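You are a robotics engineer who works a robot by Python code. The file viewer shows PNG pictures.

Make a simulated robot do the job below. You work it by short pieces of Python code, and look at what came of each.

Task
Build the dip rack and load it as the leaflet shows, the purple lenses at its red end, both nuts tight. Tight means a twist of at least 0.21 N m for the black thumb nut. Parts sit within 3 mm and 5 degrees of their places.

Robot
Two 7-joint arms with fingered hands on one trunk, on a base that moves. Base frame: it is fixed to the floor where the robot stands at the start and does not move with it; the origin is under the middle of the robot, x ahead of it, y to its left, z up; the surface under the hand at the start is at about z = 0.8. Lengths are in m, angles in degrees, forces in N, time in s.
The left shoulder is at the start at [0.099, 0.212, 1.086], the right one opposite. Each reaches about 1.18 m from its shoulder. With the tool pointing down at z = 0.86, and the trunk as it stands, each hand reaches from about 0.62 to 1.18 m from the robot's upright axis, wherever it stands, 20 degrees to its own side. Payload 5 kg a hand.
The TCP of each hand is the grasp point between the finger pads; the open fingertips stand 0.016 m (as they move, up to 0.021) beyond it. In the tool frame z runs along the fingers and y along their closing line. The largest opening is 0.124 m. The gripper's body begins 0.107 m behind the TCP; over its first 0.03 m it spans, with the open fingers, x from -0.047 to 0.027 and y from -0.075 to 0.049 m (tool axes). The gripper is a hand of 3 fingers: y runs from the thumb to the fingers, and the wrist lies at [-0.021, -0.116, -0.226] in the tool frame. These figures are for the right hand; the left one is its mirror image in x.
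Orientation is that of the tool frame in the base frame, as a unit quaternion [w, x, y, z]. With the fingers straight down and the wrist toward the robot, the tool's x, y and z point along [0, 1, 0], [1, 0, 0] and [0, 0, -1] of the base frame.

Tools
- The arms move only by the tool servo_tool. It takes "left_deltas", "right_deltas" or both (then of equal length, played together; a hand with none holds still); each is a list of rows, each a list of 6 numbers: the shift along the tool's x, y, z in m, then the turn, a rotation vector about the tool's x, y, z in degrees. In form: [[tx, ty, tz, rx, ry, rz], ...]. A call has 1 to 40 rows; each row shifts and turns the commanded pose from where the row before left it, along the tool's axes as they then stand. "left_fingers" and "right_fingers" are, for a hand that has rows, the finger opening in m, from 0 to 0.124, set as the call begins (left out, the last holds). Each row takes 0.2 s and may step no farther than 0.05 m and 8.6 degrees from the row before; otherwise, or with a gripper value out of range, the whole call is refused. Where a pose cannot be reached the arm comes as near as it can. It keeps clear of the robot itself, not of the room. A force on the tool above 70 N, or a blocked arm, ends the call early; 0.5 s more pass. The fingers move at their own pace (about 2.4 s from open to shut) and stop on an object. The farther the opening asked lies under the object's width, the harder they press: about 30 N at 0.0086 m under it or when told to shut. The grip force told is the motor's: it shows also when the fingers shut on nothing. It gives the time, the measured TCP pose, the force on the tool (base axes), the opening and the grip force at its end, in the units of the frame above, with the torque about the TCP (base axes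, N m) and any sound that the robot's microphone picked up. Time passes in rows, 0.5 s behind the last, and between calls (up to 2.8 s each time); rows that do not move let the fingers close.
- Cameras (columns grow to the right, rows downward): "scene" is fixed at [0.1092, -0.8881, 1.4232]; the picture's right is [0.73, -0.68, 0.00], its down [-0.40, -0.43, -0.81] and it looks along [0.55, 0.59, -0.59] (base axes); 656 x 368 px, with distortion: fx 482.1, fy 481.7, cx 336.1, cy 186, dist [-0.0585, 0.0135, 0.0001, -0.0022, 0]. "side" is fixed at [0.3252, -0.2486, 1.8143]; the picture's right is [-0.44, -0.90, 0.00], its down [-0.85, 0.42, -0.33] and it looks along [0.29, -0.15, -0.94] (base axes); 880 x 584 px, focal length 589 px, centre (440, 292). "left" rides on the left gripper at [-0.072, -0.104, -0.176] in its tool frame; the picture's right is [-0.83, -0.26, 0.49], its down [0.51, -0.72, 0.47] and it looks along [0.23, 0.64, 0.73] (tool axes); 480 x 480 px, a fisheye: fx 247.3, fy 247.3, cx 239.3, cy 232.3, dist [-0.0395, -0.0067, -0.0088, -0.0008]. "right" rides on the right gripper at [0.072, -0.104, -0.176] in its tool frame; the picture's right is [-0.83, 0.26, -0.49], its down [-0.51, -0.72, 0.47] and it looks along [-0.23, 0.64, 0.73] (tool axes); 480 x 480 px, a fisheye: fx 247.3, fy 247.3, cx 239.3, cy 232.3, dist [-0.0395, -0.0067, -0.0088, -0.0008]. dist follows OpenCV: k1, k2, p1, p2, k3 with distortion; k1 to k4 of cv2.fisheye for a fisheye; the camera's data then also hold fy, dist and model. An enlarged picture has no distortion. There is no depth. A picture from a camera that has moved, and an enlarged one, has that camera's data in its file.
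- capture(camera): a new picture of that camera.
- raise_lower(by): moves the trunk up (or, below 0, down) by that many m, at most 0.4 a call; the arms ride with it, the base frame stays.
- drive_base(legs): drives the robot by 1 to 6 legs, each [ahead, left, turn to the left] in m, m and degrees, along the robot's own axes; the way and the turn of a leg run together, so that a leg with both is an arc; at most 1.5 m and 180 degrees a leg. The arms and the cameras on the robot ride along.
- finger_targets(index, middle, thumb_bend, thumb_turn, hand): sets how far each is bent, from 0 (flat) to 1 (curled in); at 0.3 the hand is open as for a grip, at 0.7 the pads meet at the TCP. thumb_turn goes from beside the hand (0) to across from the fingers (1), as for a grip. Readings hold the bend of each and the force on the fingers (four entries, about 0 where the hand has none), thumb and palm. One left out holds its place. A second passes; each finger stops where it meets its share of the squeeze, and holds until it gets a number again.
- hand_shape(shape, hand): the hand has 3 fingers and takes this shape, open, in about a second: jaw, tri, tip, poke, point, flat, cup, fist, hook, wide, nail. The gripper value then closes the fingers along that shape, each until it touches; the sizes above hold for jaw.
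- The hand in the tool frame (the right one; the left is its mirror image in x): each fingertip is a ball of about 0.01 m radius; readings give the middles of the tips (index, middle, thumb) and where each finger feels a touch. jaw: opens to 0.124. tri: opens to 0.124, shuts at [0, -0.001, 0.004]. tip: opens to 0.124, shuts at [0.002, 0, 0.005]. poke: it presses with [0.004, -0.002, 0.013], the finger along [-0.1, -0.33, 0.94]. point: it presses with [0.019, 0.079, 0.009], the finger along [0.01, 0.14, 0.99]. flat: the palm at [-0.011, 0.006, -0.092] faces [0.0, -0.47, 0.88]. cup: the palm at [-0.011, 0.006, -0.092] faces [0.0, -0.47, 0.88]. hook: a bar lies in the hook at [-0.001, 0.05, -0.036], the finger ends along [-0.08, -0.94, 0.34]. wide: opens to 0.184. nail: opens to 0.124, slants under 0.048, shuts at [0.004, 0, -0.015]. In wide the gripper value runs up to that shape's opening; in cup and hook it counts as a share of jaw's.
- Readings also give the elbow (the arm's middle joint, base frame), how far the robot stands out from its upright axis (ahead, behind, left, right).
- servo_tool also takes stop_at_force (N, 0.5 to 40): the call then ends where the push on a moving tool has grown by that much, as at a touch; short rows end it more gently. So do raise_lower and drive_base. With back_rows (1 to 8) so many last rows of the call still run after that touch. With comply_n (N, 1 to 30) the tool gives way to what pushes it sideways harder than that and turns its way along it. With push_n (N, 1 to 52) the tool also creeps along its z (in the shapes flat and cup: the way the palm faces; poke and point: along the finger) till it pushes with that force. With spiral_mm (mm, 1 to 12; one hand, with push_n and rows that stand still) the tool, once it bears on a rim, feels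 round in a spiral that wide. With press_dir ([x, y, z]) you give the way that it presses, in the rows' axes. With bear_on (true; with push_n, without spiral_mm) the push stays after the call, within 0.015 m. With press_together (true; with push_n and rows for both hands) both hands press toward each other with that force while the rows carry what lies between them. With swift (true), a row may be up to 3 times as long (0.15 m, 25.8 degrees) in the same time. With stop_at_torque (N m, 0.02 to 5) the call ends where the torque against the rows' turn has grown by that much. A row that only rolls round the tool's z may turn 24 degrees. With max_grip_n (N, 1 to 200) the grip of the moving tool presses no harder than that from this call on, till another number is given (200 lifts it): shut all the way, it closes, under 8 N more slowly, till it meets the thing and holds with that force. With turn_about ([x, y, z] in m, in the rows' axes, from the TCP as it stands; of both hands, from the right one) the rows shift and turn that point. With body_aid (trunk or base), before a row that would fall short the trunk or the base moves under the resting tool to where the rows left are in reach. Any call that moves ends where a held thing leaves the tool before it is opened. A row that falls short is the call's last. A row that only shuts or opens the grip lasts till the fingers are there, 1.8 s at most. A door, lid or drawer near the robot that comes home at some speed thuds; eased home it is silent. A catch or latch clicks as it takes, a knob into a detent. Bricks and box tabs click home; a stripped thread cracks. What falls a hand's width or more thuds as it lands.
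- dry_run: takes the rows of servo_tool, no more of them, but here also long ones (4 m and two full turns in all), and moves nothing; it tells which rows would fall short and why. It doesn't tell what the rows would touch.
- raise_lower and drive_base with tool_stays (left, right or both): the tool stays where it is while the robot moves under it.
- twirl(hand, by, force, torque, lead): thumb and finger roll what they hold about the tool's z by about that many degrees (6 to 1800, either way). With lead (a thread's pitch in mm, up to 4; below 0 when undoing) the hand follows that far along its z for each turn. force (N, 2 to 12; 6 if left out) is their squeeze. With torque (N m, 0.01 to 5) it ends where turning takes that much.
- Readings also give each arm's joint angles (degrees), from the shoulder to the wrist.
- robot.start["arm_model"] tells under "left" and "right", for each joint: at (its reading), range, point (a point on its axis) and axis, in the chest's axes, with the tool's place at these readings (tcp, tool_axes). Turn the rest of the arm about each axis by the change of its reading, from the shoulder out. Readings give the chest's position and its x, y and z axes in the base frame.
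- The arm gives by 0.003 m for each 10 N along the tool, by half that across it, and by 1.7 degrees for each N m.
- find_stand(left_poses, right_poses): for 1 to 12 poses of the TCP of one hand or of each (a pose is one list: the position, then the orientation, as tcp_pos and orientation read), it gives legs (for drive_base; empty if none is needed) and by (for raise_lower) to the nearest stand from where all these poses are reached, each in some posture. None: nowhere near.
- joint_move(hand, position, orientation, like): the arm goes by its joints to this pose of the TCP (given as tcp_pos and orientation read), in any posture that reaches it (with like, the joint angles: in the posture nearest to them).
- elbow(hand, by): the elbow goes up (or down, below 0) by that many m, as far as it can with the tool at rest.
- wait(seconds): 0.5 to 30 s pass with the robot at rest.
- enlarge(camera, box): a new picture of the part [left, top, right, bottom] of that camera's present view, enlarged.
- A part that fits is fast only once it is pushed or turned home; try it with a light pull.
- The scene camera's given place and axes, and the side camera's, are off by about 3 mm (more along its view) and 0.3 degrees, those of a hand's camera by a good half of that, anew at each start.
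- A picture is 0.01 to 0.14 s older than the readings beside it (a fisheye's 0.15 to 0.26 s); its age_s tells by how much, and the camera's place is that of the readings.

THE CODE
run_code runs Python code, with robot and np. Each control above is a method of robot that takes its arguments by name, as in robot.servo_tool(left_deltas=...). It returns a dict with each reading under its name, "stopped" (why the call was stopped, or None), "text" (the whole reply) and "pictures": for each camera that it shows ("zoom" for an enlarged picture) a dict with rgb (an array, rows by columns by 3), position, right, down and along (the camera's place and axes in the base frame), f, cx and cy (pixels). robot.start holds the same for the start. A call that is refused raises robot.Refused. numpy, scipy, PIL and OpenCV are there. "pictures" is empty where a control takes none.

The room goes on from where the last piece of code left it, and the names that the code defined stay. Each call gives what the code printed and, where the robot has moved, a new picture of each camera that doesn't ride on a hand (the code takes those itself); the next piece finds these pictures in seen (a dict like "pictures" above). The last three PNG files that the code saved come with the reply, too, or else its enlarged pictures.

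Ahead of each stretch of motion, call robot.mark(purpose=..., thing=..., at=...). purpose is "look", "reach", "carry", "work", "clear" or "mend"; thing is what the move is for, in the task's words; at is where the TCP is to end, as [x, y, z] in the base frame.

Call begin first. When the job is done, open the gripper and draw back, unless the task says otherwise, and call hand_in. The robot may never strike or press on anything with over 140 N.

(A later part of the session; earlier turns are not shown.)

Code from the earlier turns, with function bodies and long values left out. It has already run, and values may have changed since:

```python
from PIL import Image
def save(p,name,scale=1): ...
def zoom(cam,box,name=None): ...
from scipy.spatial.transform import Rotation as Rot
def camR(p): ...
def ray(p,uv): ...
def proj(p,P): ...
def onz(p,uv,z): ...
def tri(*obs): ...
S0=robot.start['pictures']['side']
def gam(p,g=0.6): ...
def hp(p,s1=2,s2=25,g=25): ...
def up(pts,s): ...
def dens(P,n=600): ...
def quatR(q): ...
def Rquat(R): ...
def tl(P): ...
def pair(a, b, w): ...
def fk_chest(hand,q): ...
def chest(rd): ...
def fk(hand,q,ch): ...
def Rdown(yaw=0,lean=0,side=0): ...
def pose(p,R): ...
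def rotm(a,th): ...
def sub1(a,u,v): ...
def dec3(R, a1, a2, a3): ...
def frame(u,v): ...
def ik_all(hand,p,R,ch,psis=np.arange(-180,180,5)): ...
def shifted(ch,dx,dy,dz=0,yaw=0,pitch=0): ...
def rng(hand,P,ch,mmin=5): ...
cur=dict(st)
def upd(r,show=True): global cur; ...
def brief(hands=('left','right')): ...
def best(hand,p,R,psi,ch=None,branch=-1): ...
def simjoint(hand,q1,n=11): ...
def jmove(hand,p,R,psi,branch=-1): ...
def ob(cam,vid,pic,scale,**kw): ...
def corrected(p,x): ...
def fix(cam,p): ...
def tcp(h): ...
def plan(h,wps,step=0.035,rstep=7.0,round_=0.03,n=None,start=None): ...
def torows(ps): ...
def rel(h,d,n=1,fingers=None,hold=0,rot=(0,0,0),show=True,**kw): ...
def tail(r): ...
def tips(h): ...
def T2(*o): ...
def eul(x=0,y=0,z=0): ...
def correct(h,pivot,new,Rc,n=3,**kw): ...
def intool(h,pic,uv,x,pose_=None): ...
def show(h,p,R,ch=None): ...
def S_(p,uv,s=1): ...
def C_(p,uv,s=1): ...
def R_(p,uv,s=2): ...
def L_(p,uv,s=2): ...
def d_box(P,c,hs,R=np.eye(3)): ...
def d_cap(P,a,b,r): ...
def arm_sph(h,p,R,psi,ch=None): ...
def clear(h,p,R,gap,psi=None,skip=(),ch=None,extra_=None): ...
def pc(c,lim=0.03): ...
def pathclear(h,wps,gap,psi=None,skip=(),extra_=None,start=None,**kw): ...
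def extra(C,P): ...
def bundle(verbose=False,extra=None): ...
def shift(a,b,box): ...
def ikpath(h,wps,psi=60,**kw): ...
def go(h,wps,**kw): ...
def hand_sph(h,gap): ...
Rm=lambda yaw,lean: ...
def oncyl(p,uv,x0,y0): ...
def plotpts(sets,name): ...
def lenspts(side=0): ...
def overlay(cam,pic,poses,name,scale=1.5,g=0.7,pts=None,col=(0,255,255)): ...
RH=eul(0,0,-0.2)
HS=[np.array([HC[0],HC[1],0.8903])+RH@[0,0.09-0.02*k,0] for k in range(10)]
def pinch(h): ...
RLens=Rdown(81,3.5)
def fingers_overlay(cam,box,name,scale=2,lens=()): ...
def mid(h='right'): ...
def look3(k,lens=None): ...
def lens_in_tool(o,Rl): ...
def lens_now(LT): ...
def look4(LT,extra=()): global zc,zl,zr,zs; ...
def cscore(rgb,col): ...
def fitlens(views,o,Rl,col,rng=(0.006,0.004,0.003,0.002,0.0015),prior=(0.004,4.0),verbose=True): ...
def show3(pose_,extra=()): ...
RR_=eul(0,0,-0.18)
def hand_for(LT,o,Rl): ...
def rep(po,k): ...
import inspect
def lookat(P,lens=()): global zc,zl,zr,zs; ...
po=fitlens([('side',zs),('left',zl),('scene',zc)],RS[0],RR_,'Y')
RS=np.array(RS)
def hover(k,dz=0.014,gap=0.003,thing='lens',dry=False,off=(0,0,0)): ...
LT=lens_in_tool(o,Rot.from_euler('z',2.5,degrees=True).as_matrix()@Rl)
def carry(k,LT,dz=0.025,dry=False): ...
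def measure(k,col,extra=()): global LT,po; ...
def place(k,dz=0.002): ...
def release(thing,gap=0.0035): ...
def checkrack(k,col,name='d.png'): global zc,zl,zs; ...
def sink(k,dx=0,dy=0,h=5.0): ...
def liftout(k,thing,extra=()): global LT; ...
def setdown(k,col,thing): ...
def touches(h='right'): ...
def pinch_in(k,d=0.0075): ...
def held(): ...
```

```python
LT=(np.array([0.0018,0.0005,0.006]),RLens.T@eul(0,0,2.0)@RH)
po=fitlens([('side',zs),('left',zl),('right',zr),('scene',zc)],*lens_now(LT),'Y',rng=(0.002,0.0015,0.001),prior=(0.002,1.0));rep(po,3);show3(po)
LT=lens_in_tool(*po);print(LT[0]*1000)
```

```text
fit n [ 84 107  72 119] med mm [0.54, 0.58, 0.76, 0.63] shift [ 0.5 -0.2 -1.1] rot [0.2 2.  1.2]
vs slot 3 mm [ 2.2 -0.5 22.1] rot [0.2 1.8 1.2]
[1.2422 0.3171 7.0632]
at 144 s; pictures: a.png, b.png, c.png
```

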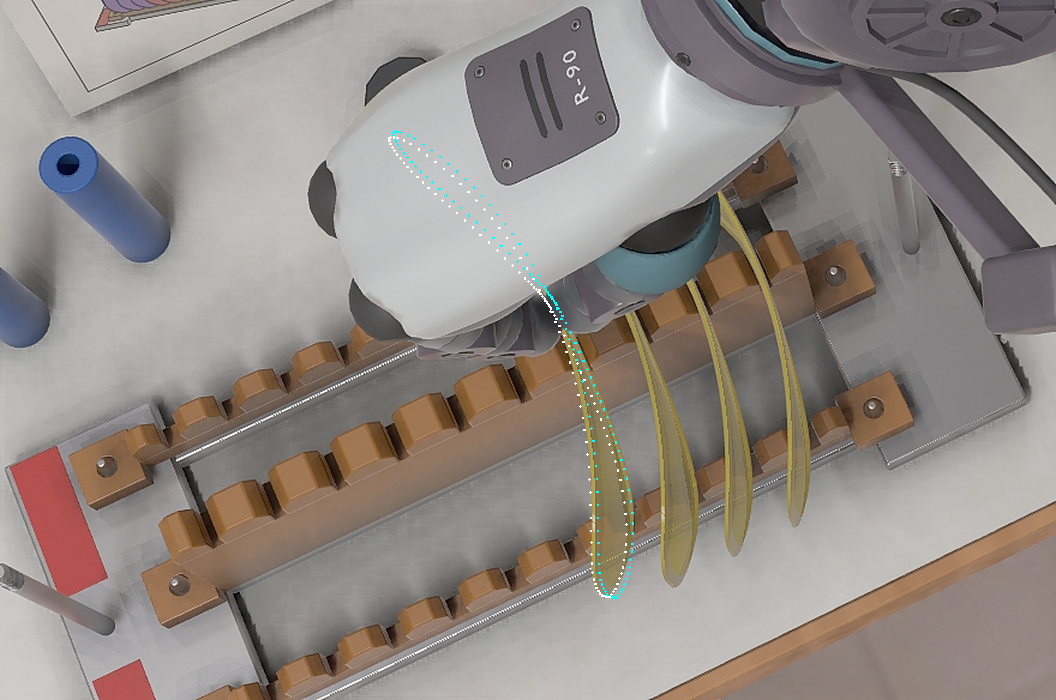

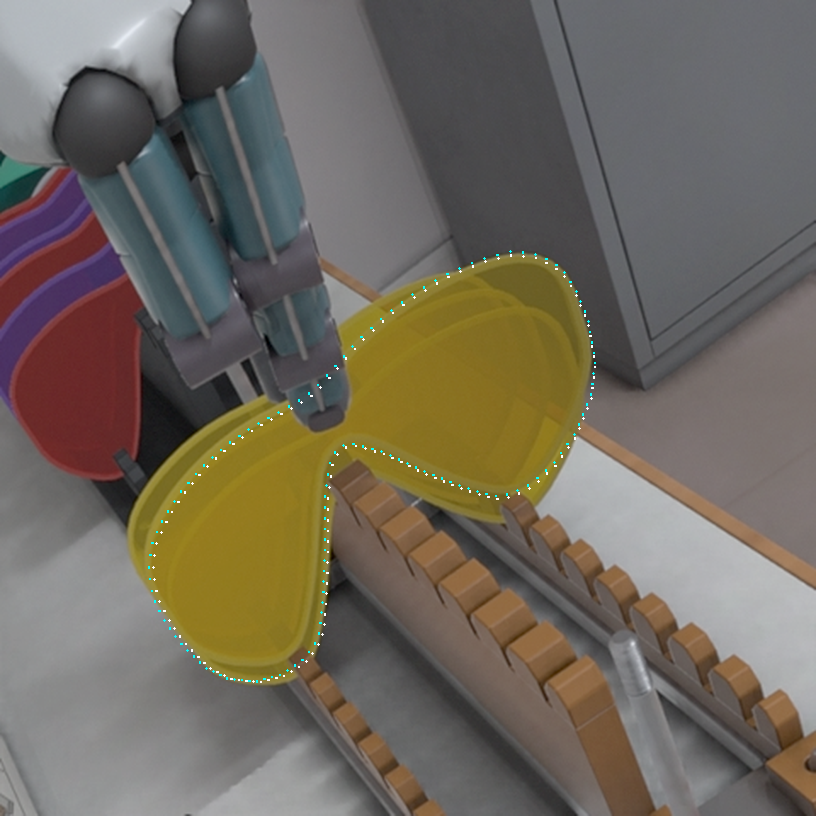

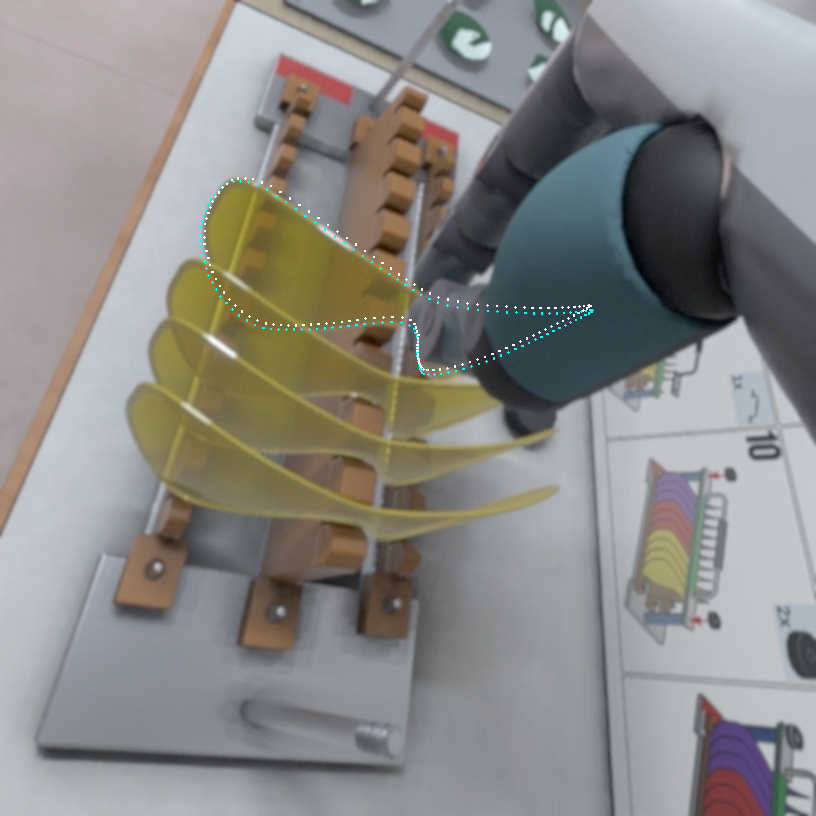

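```python
src=inspect.getsource(fitlens)
src=src.replace("verbose=True):","verbose=True,others=()):")
src=src.replace("    for rg in rng:\n","    MK=[]\n    for sc,fp in zip(SC,FP):\n        mk=np.zeros(sc.shape,np.uint8)\n        for o2,R2 in others:\n            uv2=proj(fp,o2+lenspts(0)@R2.T);cv2.fillPoly(mk,[np.round(uv2).astype(np.int32)],1)\n            pp=np.linalg.norm(proj(fp,o2+0.001*np.array(fp['right']))[0]-proj(fp,o2)[0]);cv2.polylines(mk,[np.round(uv2).astype(np.int32)],True,1,max(1,int(7*pp)))\n        MK.append(mk)\n    for rg in rng:\n")
src=src.replace("                m=max(3,","                if MK[vi][int(uv[i,1]),int(uv[i,0])]: continue\n                m=max(3,")
import cv2
exec(src)
LT=(np.array([0.0018,0.0005,0.006]),RLens.T@eul(0,0,2.0)@RH)
oth=[(RS[j],RR_) for j in range(3)]
po=fitlens([('side',zs),('left',zl),('right',zr),('scene',zc)],*lens_now(LT),'Y',rng=(0.004,0.003,0.002,0.0015),prior=(0.003,1.5),others=oth);rep(po,3);show3(po)
LT=lens_in_tool(*po);print(LT[0]*1000)
```

```text
fit n [88 27 64 96] med mm [0.27, 0.68, 0.56, 0.58] shift [-0.3 -0.5 -0.4] rot [-0.6  0.5  0.3]
vs slot 3 mm [ 1.3 -0.7 22.7] rot [-0.7  0.2  0.3]
[ 2.0413 -0.0406  6.3847]
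at 144 s; pictures: a.png, b.png, c.png
```

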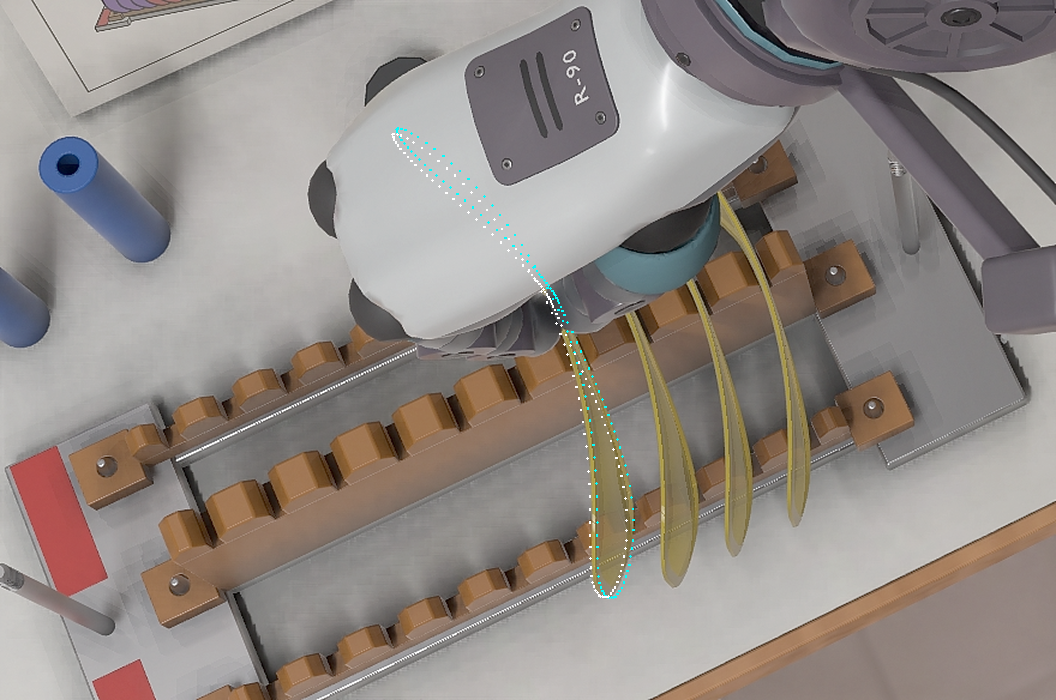

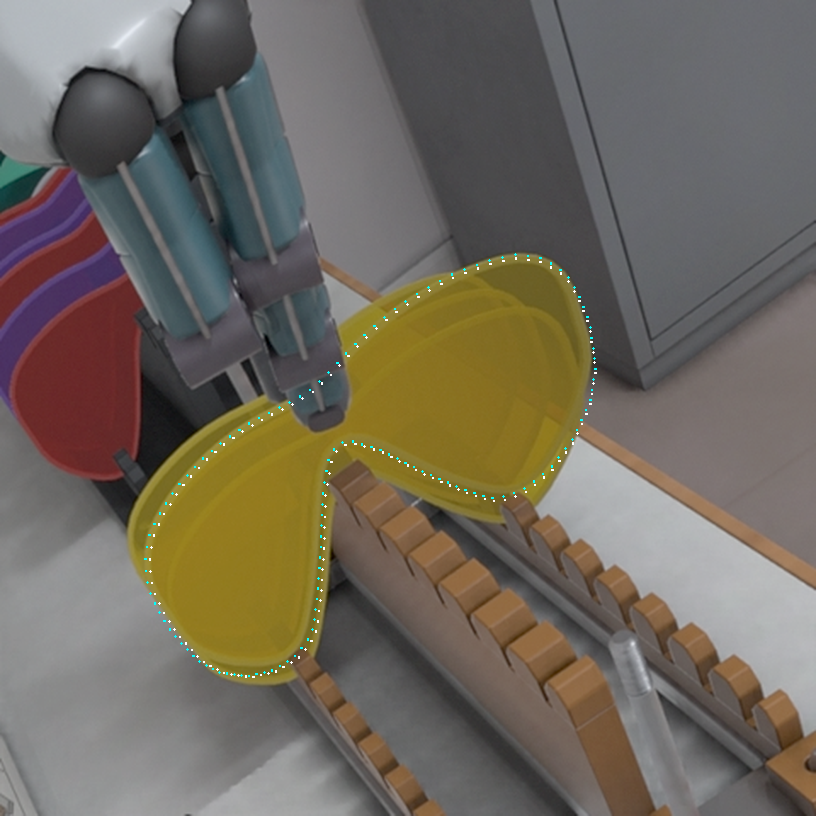

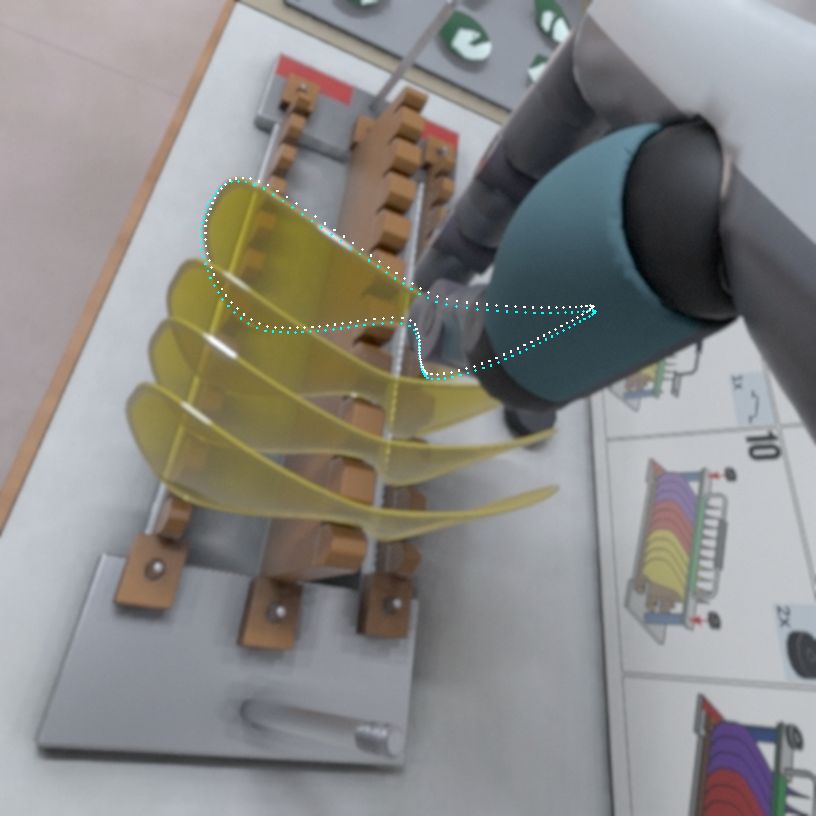

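```python
COLS='YYYYRRRPPP'
def measure(k,col,extra=()):
    global po,LT
    look4(LT,extra);oth=[(RS[j],RR_) for j in range(k) if COLS[j]==col]
    po=fitlens([('side',zs),('left',zl),('right',zr),('scene',zc)],*lens_now(LT),col,rng=(0.005,0.003,0.002,0.0015),prior=(0.003,2.0),others=oth);rep(po,k);show3(po,extra)
    LT=lens_in_tool(*po);print('LT',(LT[0]*1000).round(1))
def checkrack(k,col,name='d.png'):
    global zs,zc,zl
    P=RS[k]+[0,0.008,-0.035]
    u,v=proj(S0,P)[0];zs=zoom('side',[int(u-70),int(v-65),int(u+70),int(v+65)])
    Lc=robot.capture(camera='left')['pictures']['left'];u,v=proj(Lc,P)[0];w=int(0.11/np.linalg.norm(P-Lc['position'])*247)
    zl=zoom('left',[int(u-w),int(v-w),int(u+w),int(v+w)])
    q=fitlens([('side',zs),('left',zl)],RS[k]+[0,0.001,0],RR_,col,rng=(0.003,0.002,0.0015),prior=(0.003,2.0),others=[(RS[j],RR_) for j in range(k) if COLS[j]==col]);rep(q,k);overlay('side',zs,[q],name,1.2);return q
setdown(3,'Y','yellow lens')
hover(1,thing='red lens',gap=None,dz=0.015,off=(0,0.001,0))
print('mid-HS',((mid()-HS[1])*1000).round(1));tips('right')
q=checkrack(3,'Y')
look3(1,[(HS[j],RH) for j in(1,)])
Image.open('d.png').save('a.png')
```

```text
t 145.3 stopped: None | base [-0.0308, -0.218, 0.3] chest [0.0213, -0.2172, 1.2589] 26.3
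right [0.5746, -0.2129, 0.905] [0.004, 0.098, 0.994, 0.036] F [1.3, -0.9, 0.0] M [-0.02, 0.01, -0.04] gap 0.0002 grip 10.3 tip
    q [87.3, 44.6, -71.3, 115.9, 79.9, -56.3, -14.1] elbow [0.3614, -0.7359, 1.085]
   >> ['left_mean force: [-0.16, 0.15, -0.12]', 'right_mean force: [-0.23, -0.32, -0.41]', 'right_touch: [[0.0014, 0.0002, 0.0061], -, [0.0023, -0.002, 0.006]]']
fit n [85 84 50 78] med mm [0.25, 0.58, 0.47, 0.52] shift [-0.7 -2.8  0.5] rot [-0.7 -0.4 -1.3]
vs slot 3 mm [-0.5  0.   2.9] rot [-0.7 -0.2 -1.3]
LT [ 2.2 -2.9  5.7]
t 147.3 stopped: None | base [-0.0309, -0.218, 0.3] chest [0.0212, -0.2173, 1.2589] 26.3
right [0.5731, -0.2167, 0.9266] [0.005, 0.098, 0.994, 0.036] F [-0.2, 0.2, 0.3] M [-0.03, 0.0, 0.01] gap 0.0025 grip 0.1 tip
    q [88.5, 44.8, -70.2, 116.6, 81.1, -57.7, -13.4] elbow [0.3688, -0.7415, 1.092]
finger forces [0.1, 0.0, 0.0, 0.0, 0.0, 0.0]
t 150.1 stopped: None | base [-0.0308, -0.218, 0.3] chest [0.0213, -0.2166, 1.2596] 26.2
right [0.5768, -0.448, 0.9087] [0.0, 0.078, 0.996, 0.032] F [-1.3, 0.0, 0.4] M [-0.01, -0.02, -0.02] gap 0.0025 grip 0.1 tip
    q [81.7, 66.5, -63.8, 112.5, 103.7, -58.7, -46.1] elbow [0.2312, -0.8526, 1.1406]
   >> ['left_mean force: [-0.08, -0.12, 0.05]', 'right_mean force: [0.13, 0.31, 0.17]']
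mid-HS [-0.3  1.3 14.2]
right tips tool [[0.0029, 0.0118, 0.0059], [-0.0131, -0.0043, -0.0571], [0.0006, -0.0123, 0.0029]] 
   base [[0.5758, -0.4355, 0.9036], [0.5888, -0.4579, 0.9653], [0.5743, -0.4598, 0.905]] forces [0.0, 0.1, 0.1, 0.1, 0.0, 0.1]
fit n [180  87] med mm [0.19, 0.34] shift [-0.5 -0.1  1.3] rot [-1.6  0.5 -0.3]
vs slot 3 mm [-0.5  0.9  1.3] rot [-1.6  0.5 -0.3]
at 150 s; pictures: scene, side, b.png, c.png, a.png
```

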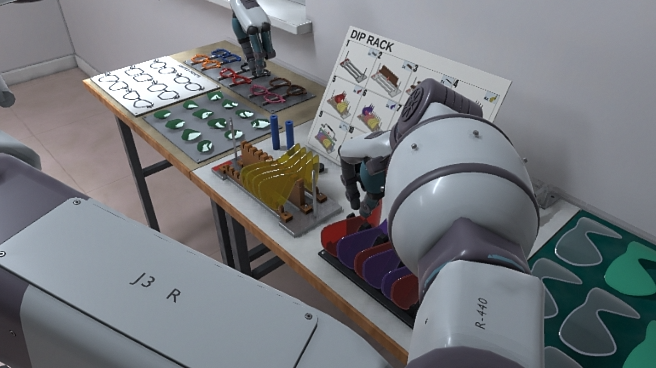

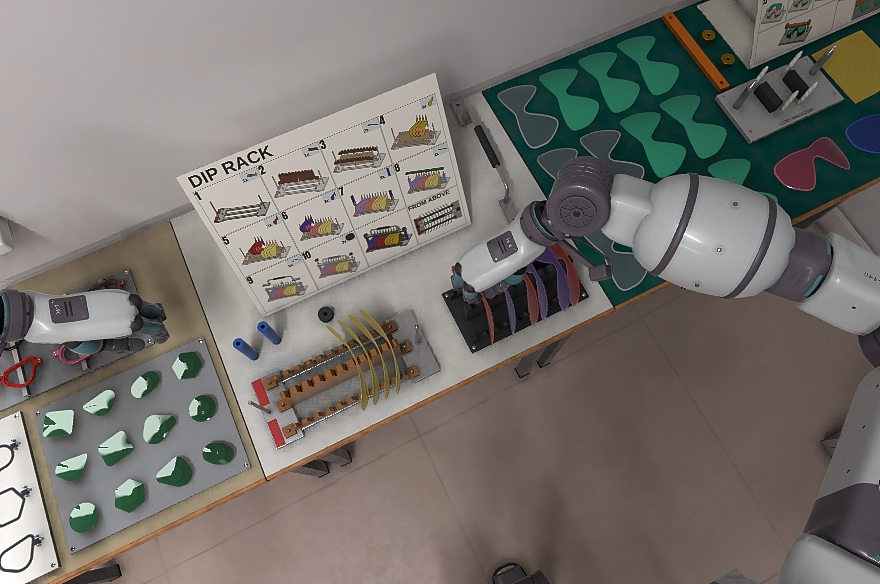

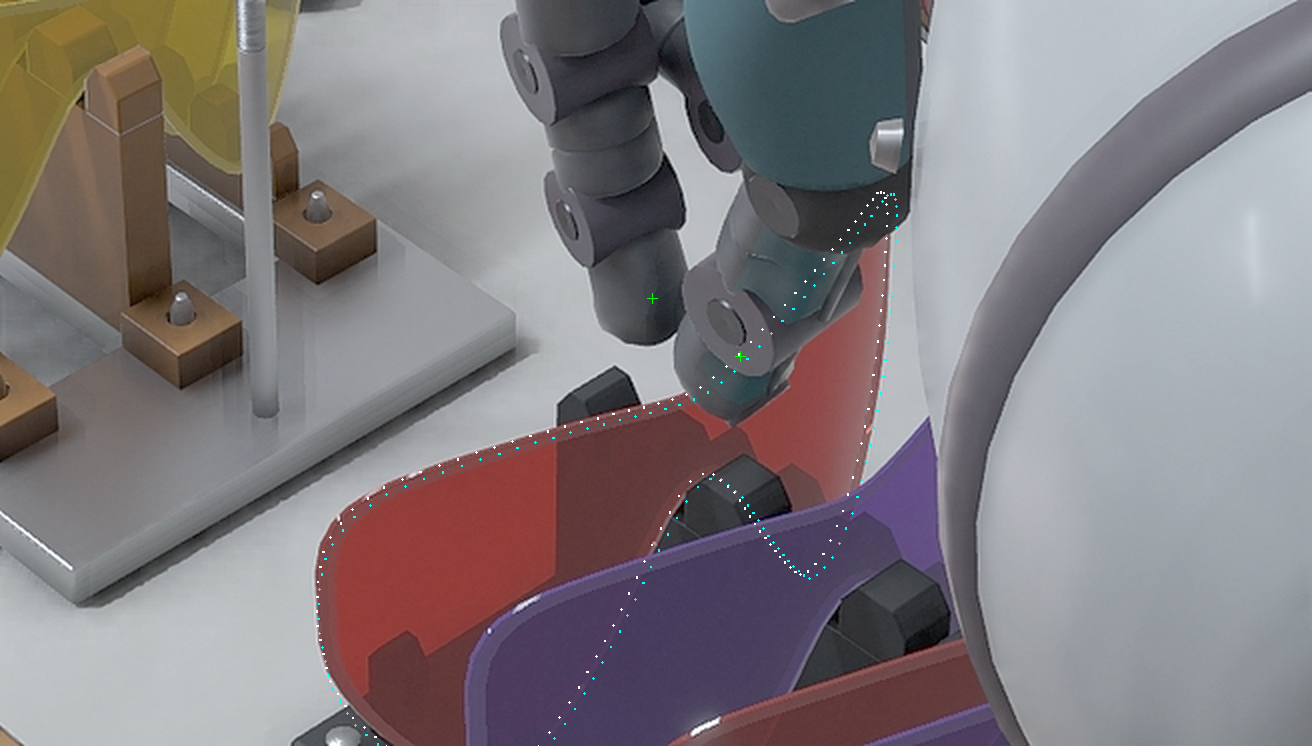

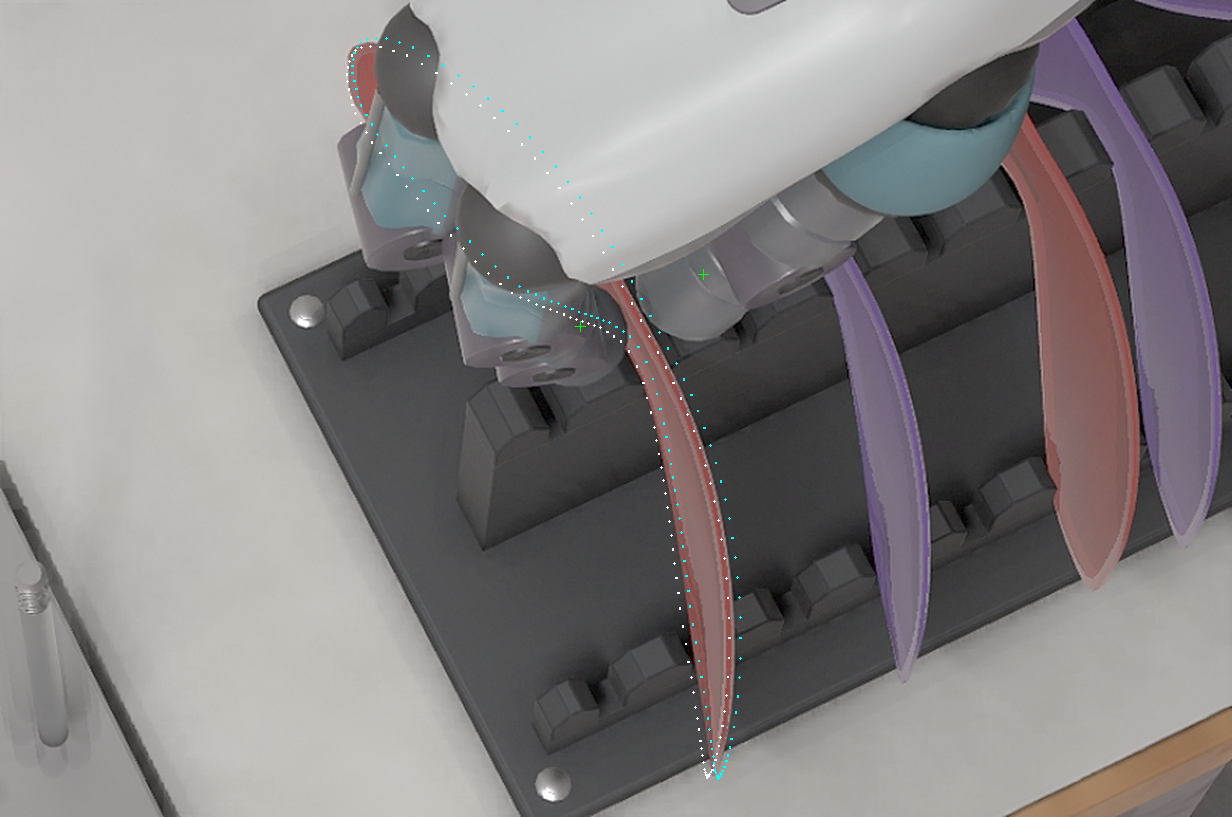

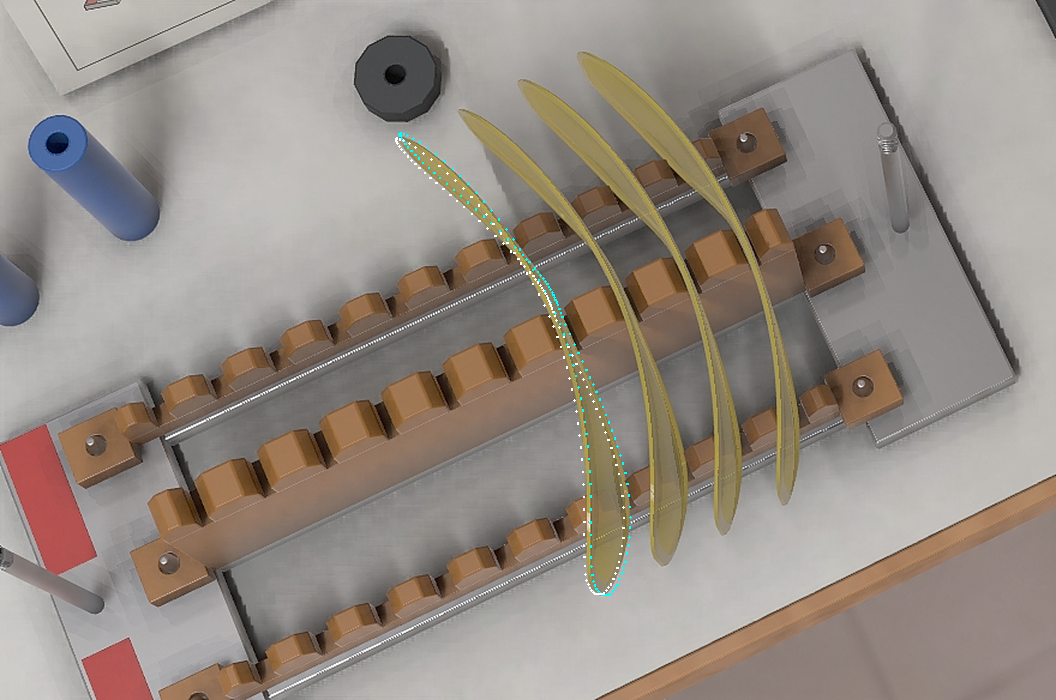

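```python
sink(1,0.0005,-0.0018,h=1.5)
assert (mid()-HS[1])[2]<0.004
liftout(4,'red lens');held()
carry(4,LT);held()
measure(4,'R')
```

```text
t 151.5 stopped: None | base [-0.0308, -0.218, 0.3] chest [0.0215, -0.2168, 1.2596] 26.2
right [0.5779, -0.4466, 0.8976] [0.002, 0.077, 0.996, 0.032] F [-0.5, -1.3, 1.2] M [-0.01, -0.04, 0.02] gap 0.0024 grip 0.1 tip
    q [80.8, 66.1, -64.0, 111.8, 103.2, -58.1, -46.8] elbow [0.2317, -0.8521, 1.1344]
   >> ['right_touch: [-, -, [0.0024, -0.0039, 0.0042]]']
mid-HS [0.8 2.7 3. ] [0.1, 0.1, 0.0, 0.1, 1.2, 0.0]
t 153.3 stopped: None | base [-0.0308, -0.2179, 0.3] chest [0.0214, -0.2165, 1.2596] 26.2
right [0.577, -0.446, 0.9243] [0.003, 0.077, 0.996, 0.032] F [-0.3, 0.2, -0.8] M [0.01, -0.03, 0.02] gap 0.0002 grip 9.7 tip
    q [82.3, 66.5, -62.6, 112.8, 104.1, -60.2, -45.2] elbow [0.232, -0.8523, 1.1419]
   >> ['right_touch: [[0.0024, -0.0011, 0.0064], -, [0.0006, -0.0031, 0.0064]]']
right tips tool [[0.0045, 0.006, 0.0048], [-0.0135, -0.0032, -0.0705], [-0.0013, -0.0103, 0.004]] 
   base [[0.5735, -0.4391, 0.9199], [0.5891, -0.4557, 0.9945], [0.5767, -0.4561, 0.9196]] forces [10.6, 0.0, 0.0, 0.0, 11.3, 0.0]
t 157.0 stopped: None | base [-0.0308, -0.218, 0.3] chest [0.0211, -0.2165, 1.259] 26.3
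right [0.577, -0.1949, 0.9267] [0.001, 0.099, 0.995, 0.027] F [1.2, 0.0, 0.5] M [0.0, 0.04, 0.01] gap 0.0002 grip 10.7 tip
    q [90.1, 42.1, -71.6, 115.4, 80.1, -58.6, -11.1] elbow [0.3864, -0.7233, 1.094]
   >> ['left_mean force: [-0.08, -0.13, 0.34]', 'right_mean force: [0.34, 0.13, -0.37]', 'right_touch: [[0.0015, -0.0006, 0.0076], -, [0.003, -0.0037, 0.0069]]']
fit n [ 95 155  79  99] med mm [0.31, 0.77, 0.63, 0.8] shift [-0.  -2.9 -0.4] rot [-0.4  0.2  4.3]
vs slot 4 mm [ 2.7 -2.6 24. ] rot [-0.8  0.4  3.9]
LT [ 1.2 -3.3  6.3]
at 157 s; pictures: scene, side, a.png, b.png, c.png
```

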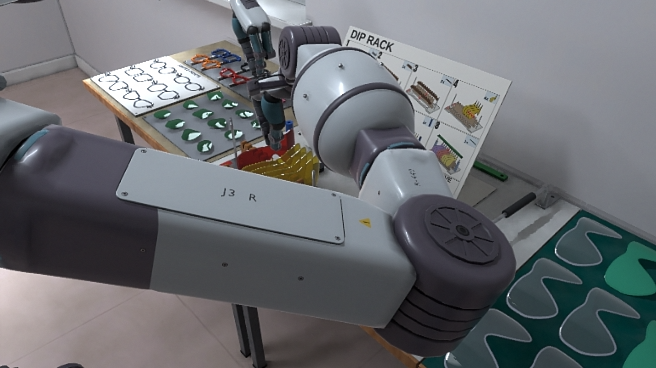

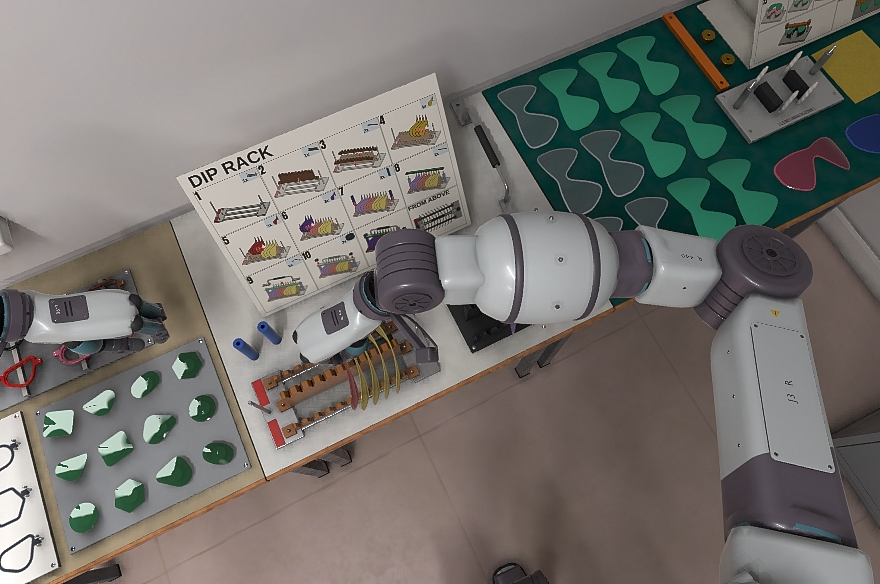

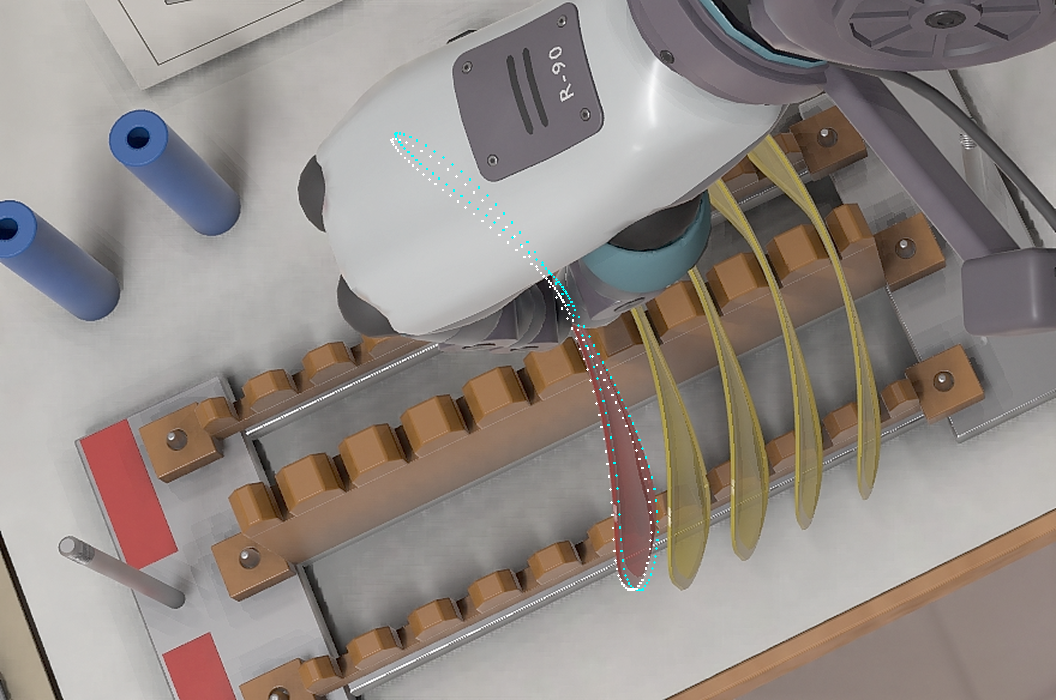

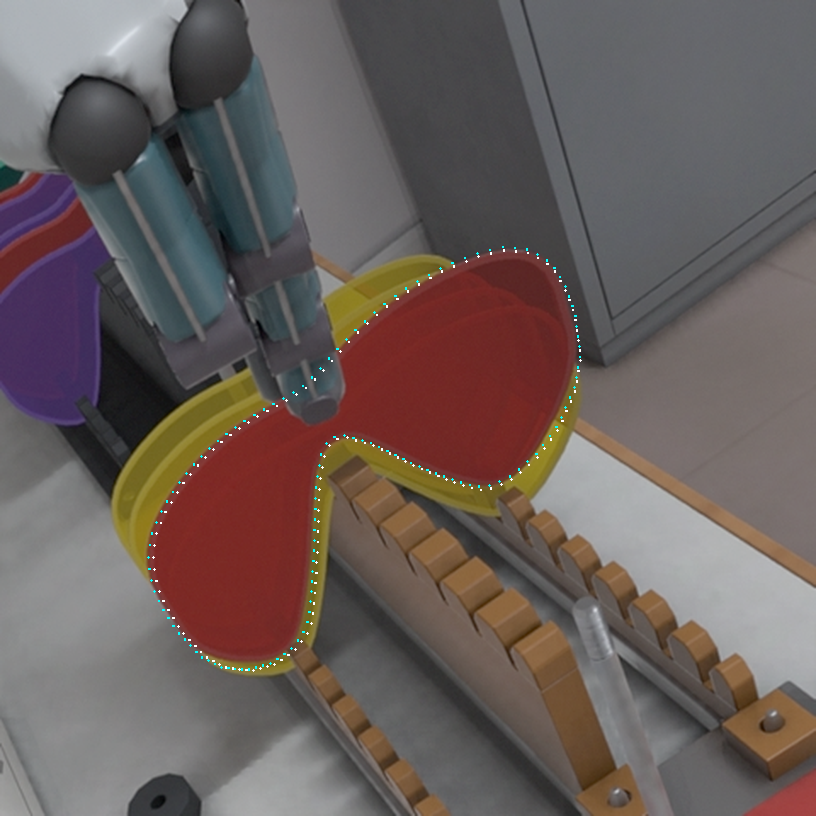

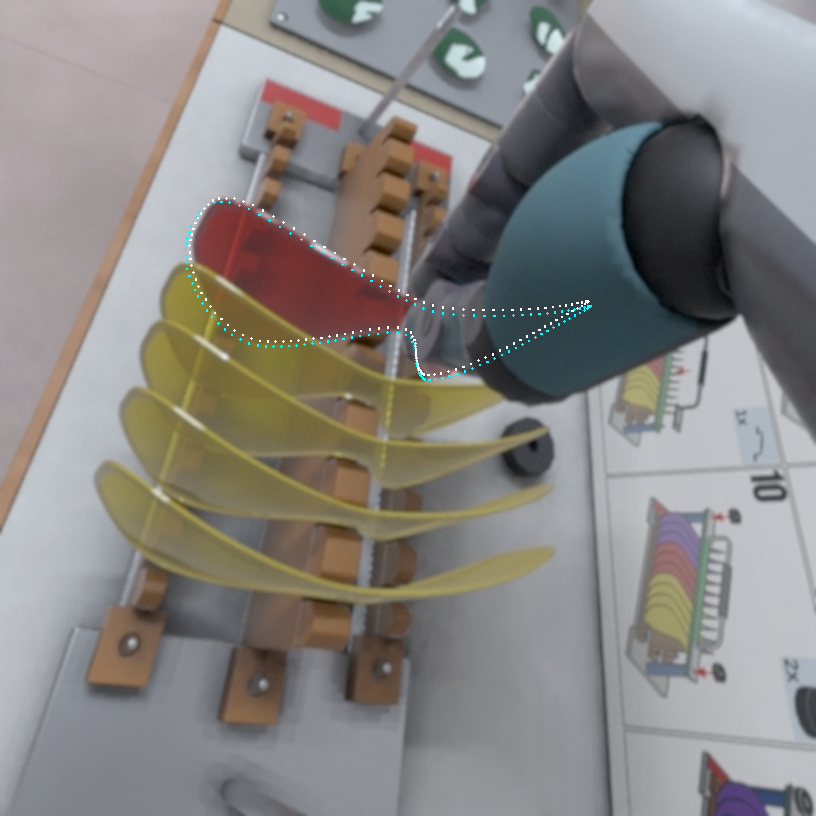

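```python
def place(k,dz=0.002):
    pt,Rt=hand_for(LT,RS[k]+[0,0,dz],RR_);p,R=tcp('right')
    ps=[(p,R)]+[(p+(pt+[0,0,0.016]-p)*f,Rot.from_rotvec(Rot.from_matrix(Rt@R.T).as_rotvec()*f).as_matrix()@R) for f in(0.5,1.0)]+[(pt+[0,0,z],Rt) for z in(0.012,0.008,0.004,0)]
    r=robot.servo_tool(right_deltas=torows(ps)+[[0.]*6]*2,stop_at_force=2.5);upd(r,False);brief(['right']);tail(r);return r
place(4);measure(4,'R')
```

```text
t 158.8 stopped: None | base [-0.0308, -0.218, 0.3] chest [0.0212, -0.2164, 1.259] 26.3
right [0.5738, -0.1938, 0.9048] [0.007, 0.13, 0.991, 0.035] F [0.5, -0.4, -0.6] M [-0.01, 0.01, 0.02] gap 0.0002 grip 10.0 tip
    q [87.7, 42.5, -72.2, 116.6, 74.4, -56.2, -6.5] elbow [0.3751, -0.7244, 1.0811]
   >> ['left_mean force: [-0.07, 0.37, -0.03]', 'right_mean force: [0.09, 0.06, -0.18]', 'right_touch: [[0.0019, -0.0011, 0.0066], -, [0.0003, -0.0035, 0.0069]]']
fit n [ 89 175  58  64] med mm [0.2, 0.36, 0.61, 0.6] shift [ 0.2  1.7 -0.9] rot [-1.  -1.  -0.9]
vs slot 4 mm [-0.4  0.4  1.2] rot [-0.9 -1.3 -0.5]
LT [ 1.5 -1.7  7.3]
at 159 s; pictures: scene, side, a.png, b.png, c.png
```

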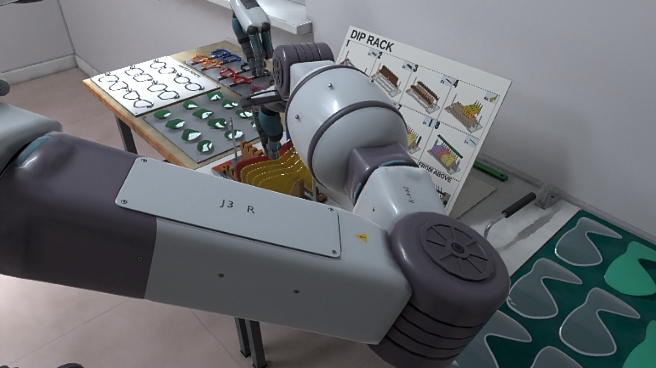

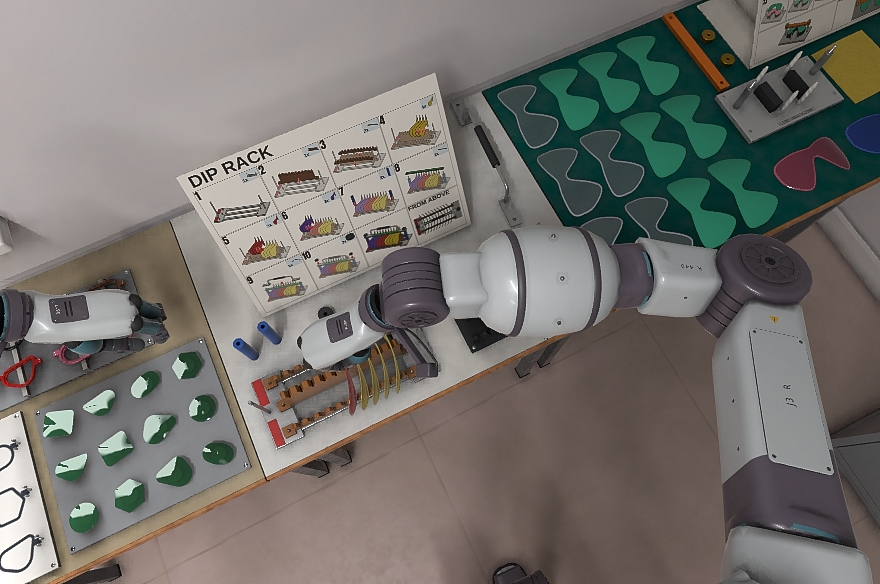

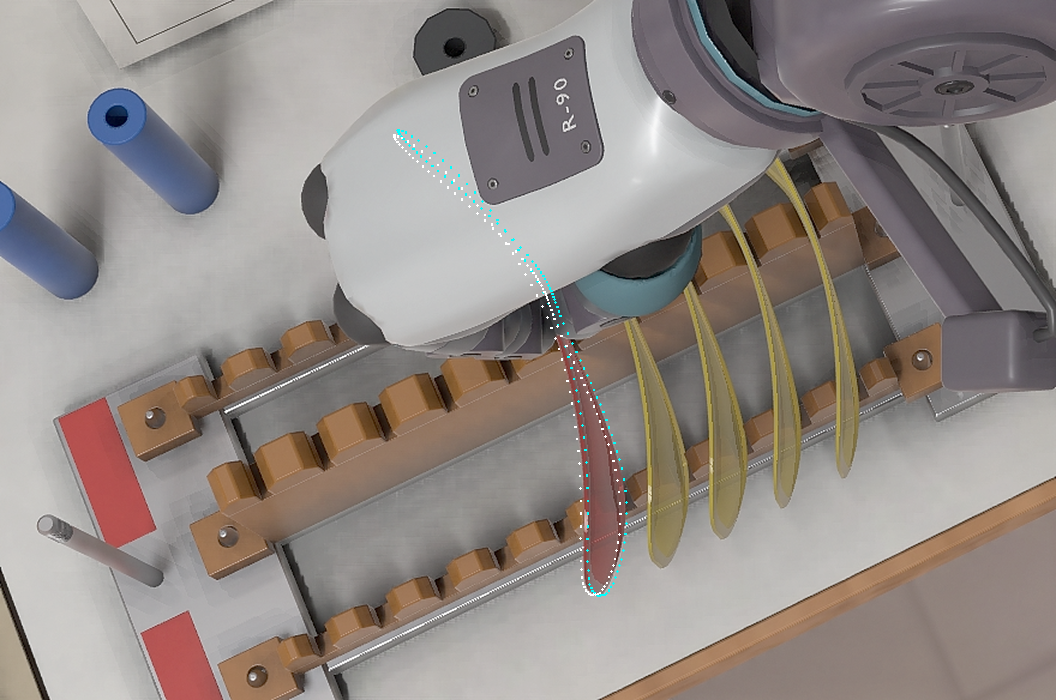

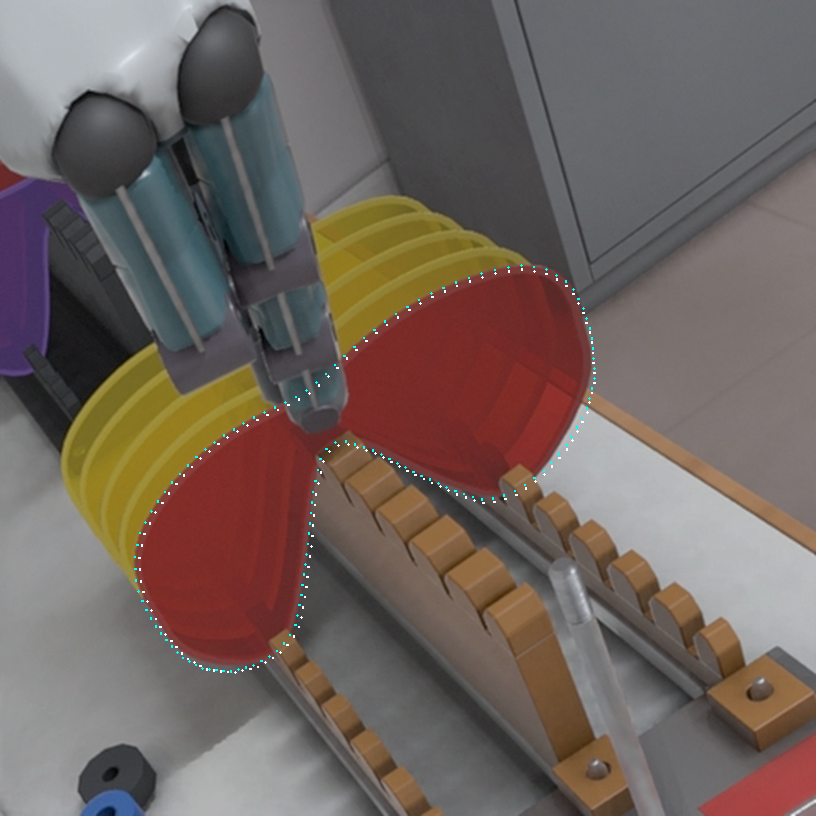

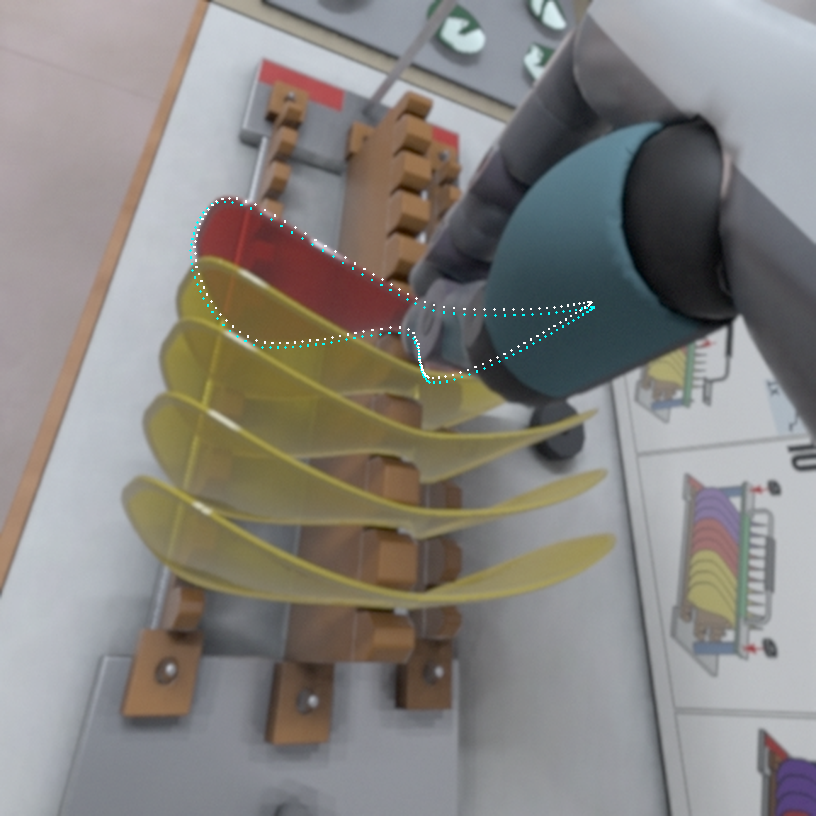

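```python
def nexthover(k_done,j,thing,off=(0,0,0),nb=()):
    hover(j,thing=thing,gap=None,dz=0.015,off=off)
    print('mid-HS',((mid()-HS[j])*1000).round(1));tips('right')
    q=checkrack(k_done,COLS[k_done])
    look3(j,[(HS[i],RH) for i in(j,)+tuple(nb)])
    Image.open('d.png').save('a.png')
release('red lens')
nexthover(4,5,'red lens',nb=(6,))
```

```text
t 161.0 stopped: None | base [-0.0309, -0.218, 0.3] chest [0.0218, -0.2166, 1.259] 26.2
right [0.5732, -0.1938, 0.9228] [0.007, 0.13, 0.991, 0.035] F [0.6, 0.8, -0.6] M [-0.02, 0.01, -0.02] gap 0.0046 grip 0.1 tip
    q [89.3, 42.8, -72.0, 117.2, 75.8, -57.0, -5.9] elbow [0.3782, -0.7274, 1.0891]
finger forces [0.0, 0.1, 0.0, 0.0, 0.1, 0.0]
t 164.6 stopped: None | base [-0.0309, -0.218, 0.3] chest [0.0218, -0.2166, 1.2588] 26.3
right [0.5756, -0.5282, 0.9102] [0.002, 0.078, 0.996, 0.032] F [0.2, 0.1, -0.6] M [-0.01, 0.0, 0.02] gap 0.0042 grip 0.1 tip
    q [81.4, 72.7, -63.6, 108.2, 111.8, -60.7, -57.2] elbow [0.1912, -0.8751, 1.1652]
   >> ['left_mean force: [-0.19, -0.05, 0.5]', 'right_mean force: [0.29, 0.23, -0.47]']
mid-HS [-1.2  1.1 15.6]
right tips tool [[0.0021, 0.012, 0.0053], [-0.0134, -0.0042, -0.0568], [0.0, -0.0127, 0.0035]] 
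   base [[0.5754, -0.5157, 0.9057], [0.5877, -0.538, 0.9666], [0.5737, -0.5405, 0.9059]] forces [0.0, 0.0, 0.1, 0.0, 0.0, 0.0]
fit n [189 179] med mm [0.17, 0.39] shift [-0.6 -1.8 -2.1] rot [-0.4  0.3 -0.6]
vs slot 4 mm [-0.6 -0.8 -2.1] rot [-0.4  0.3 -0.6]
at 165 s; pictures: scene, side, b.png, c.png, a.png
```

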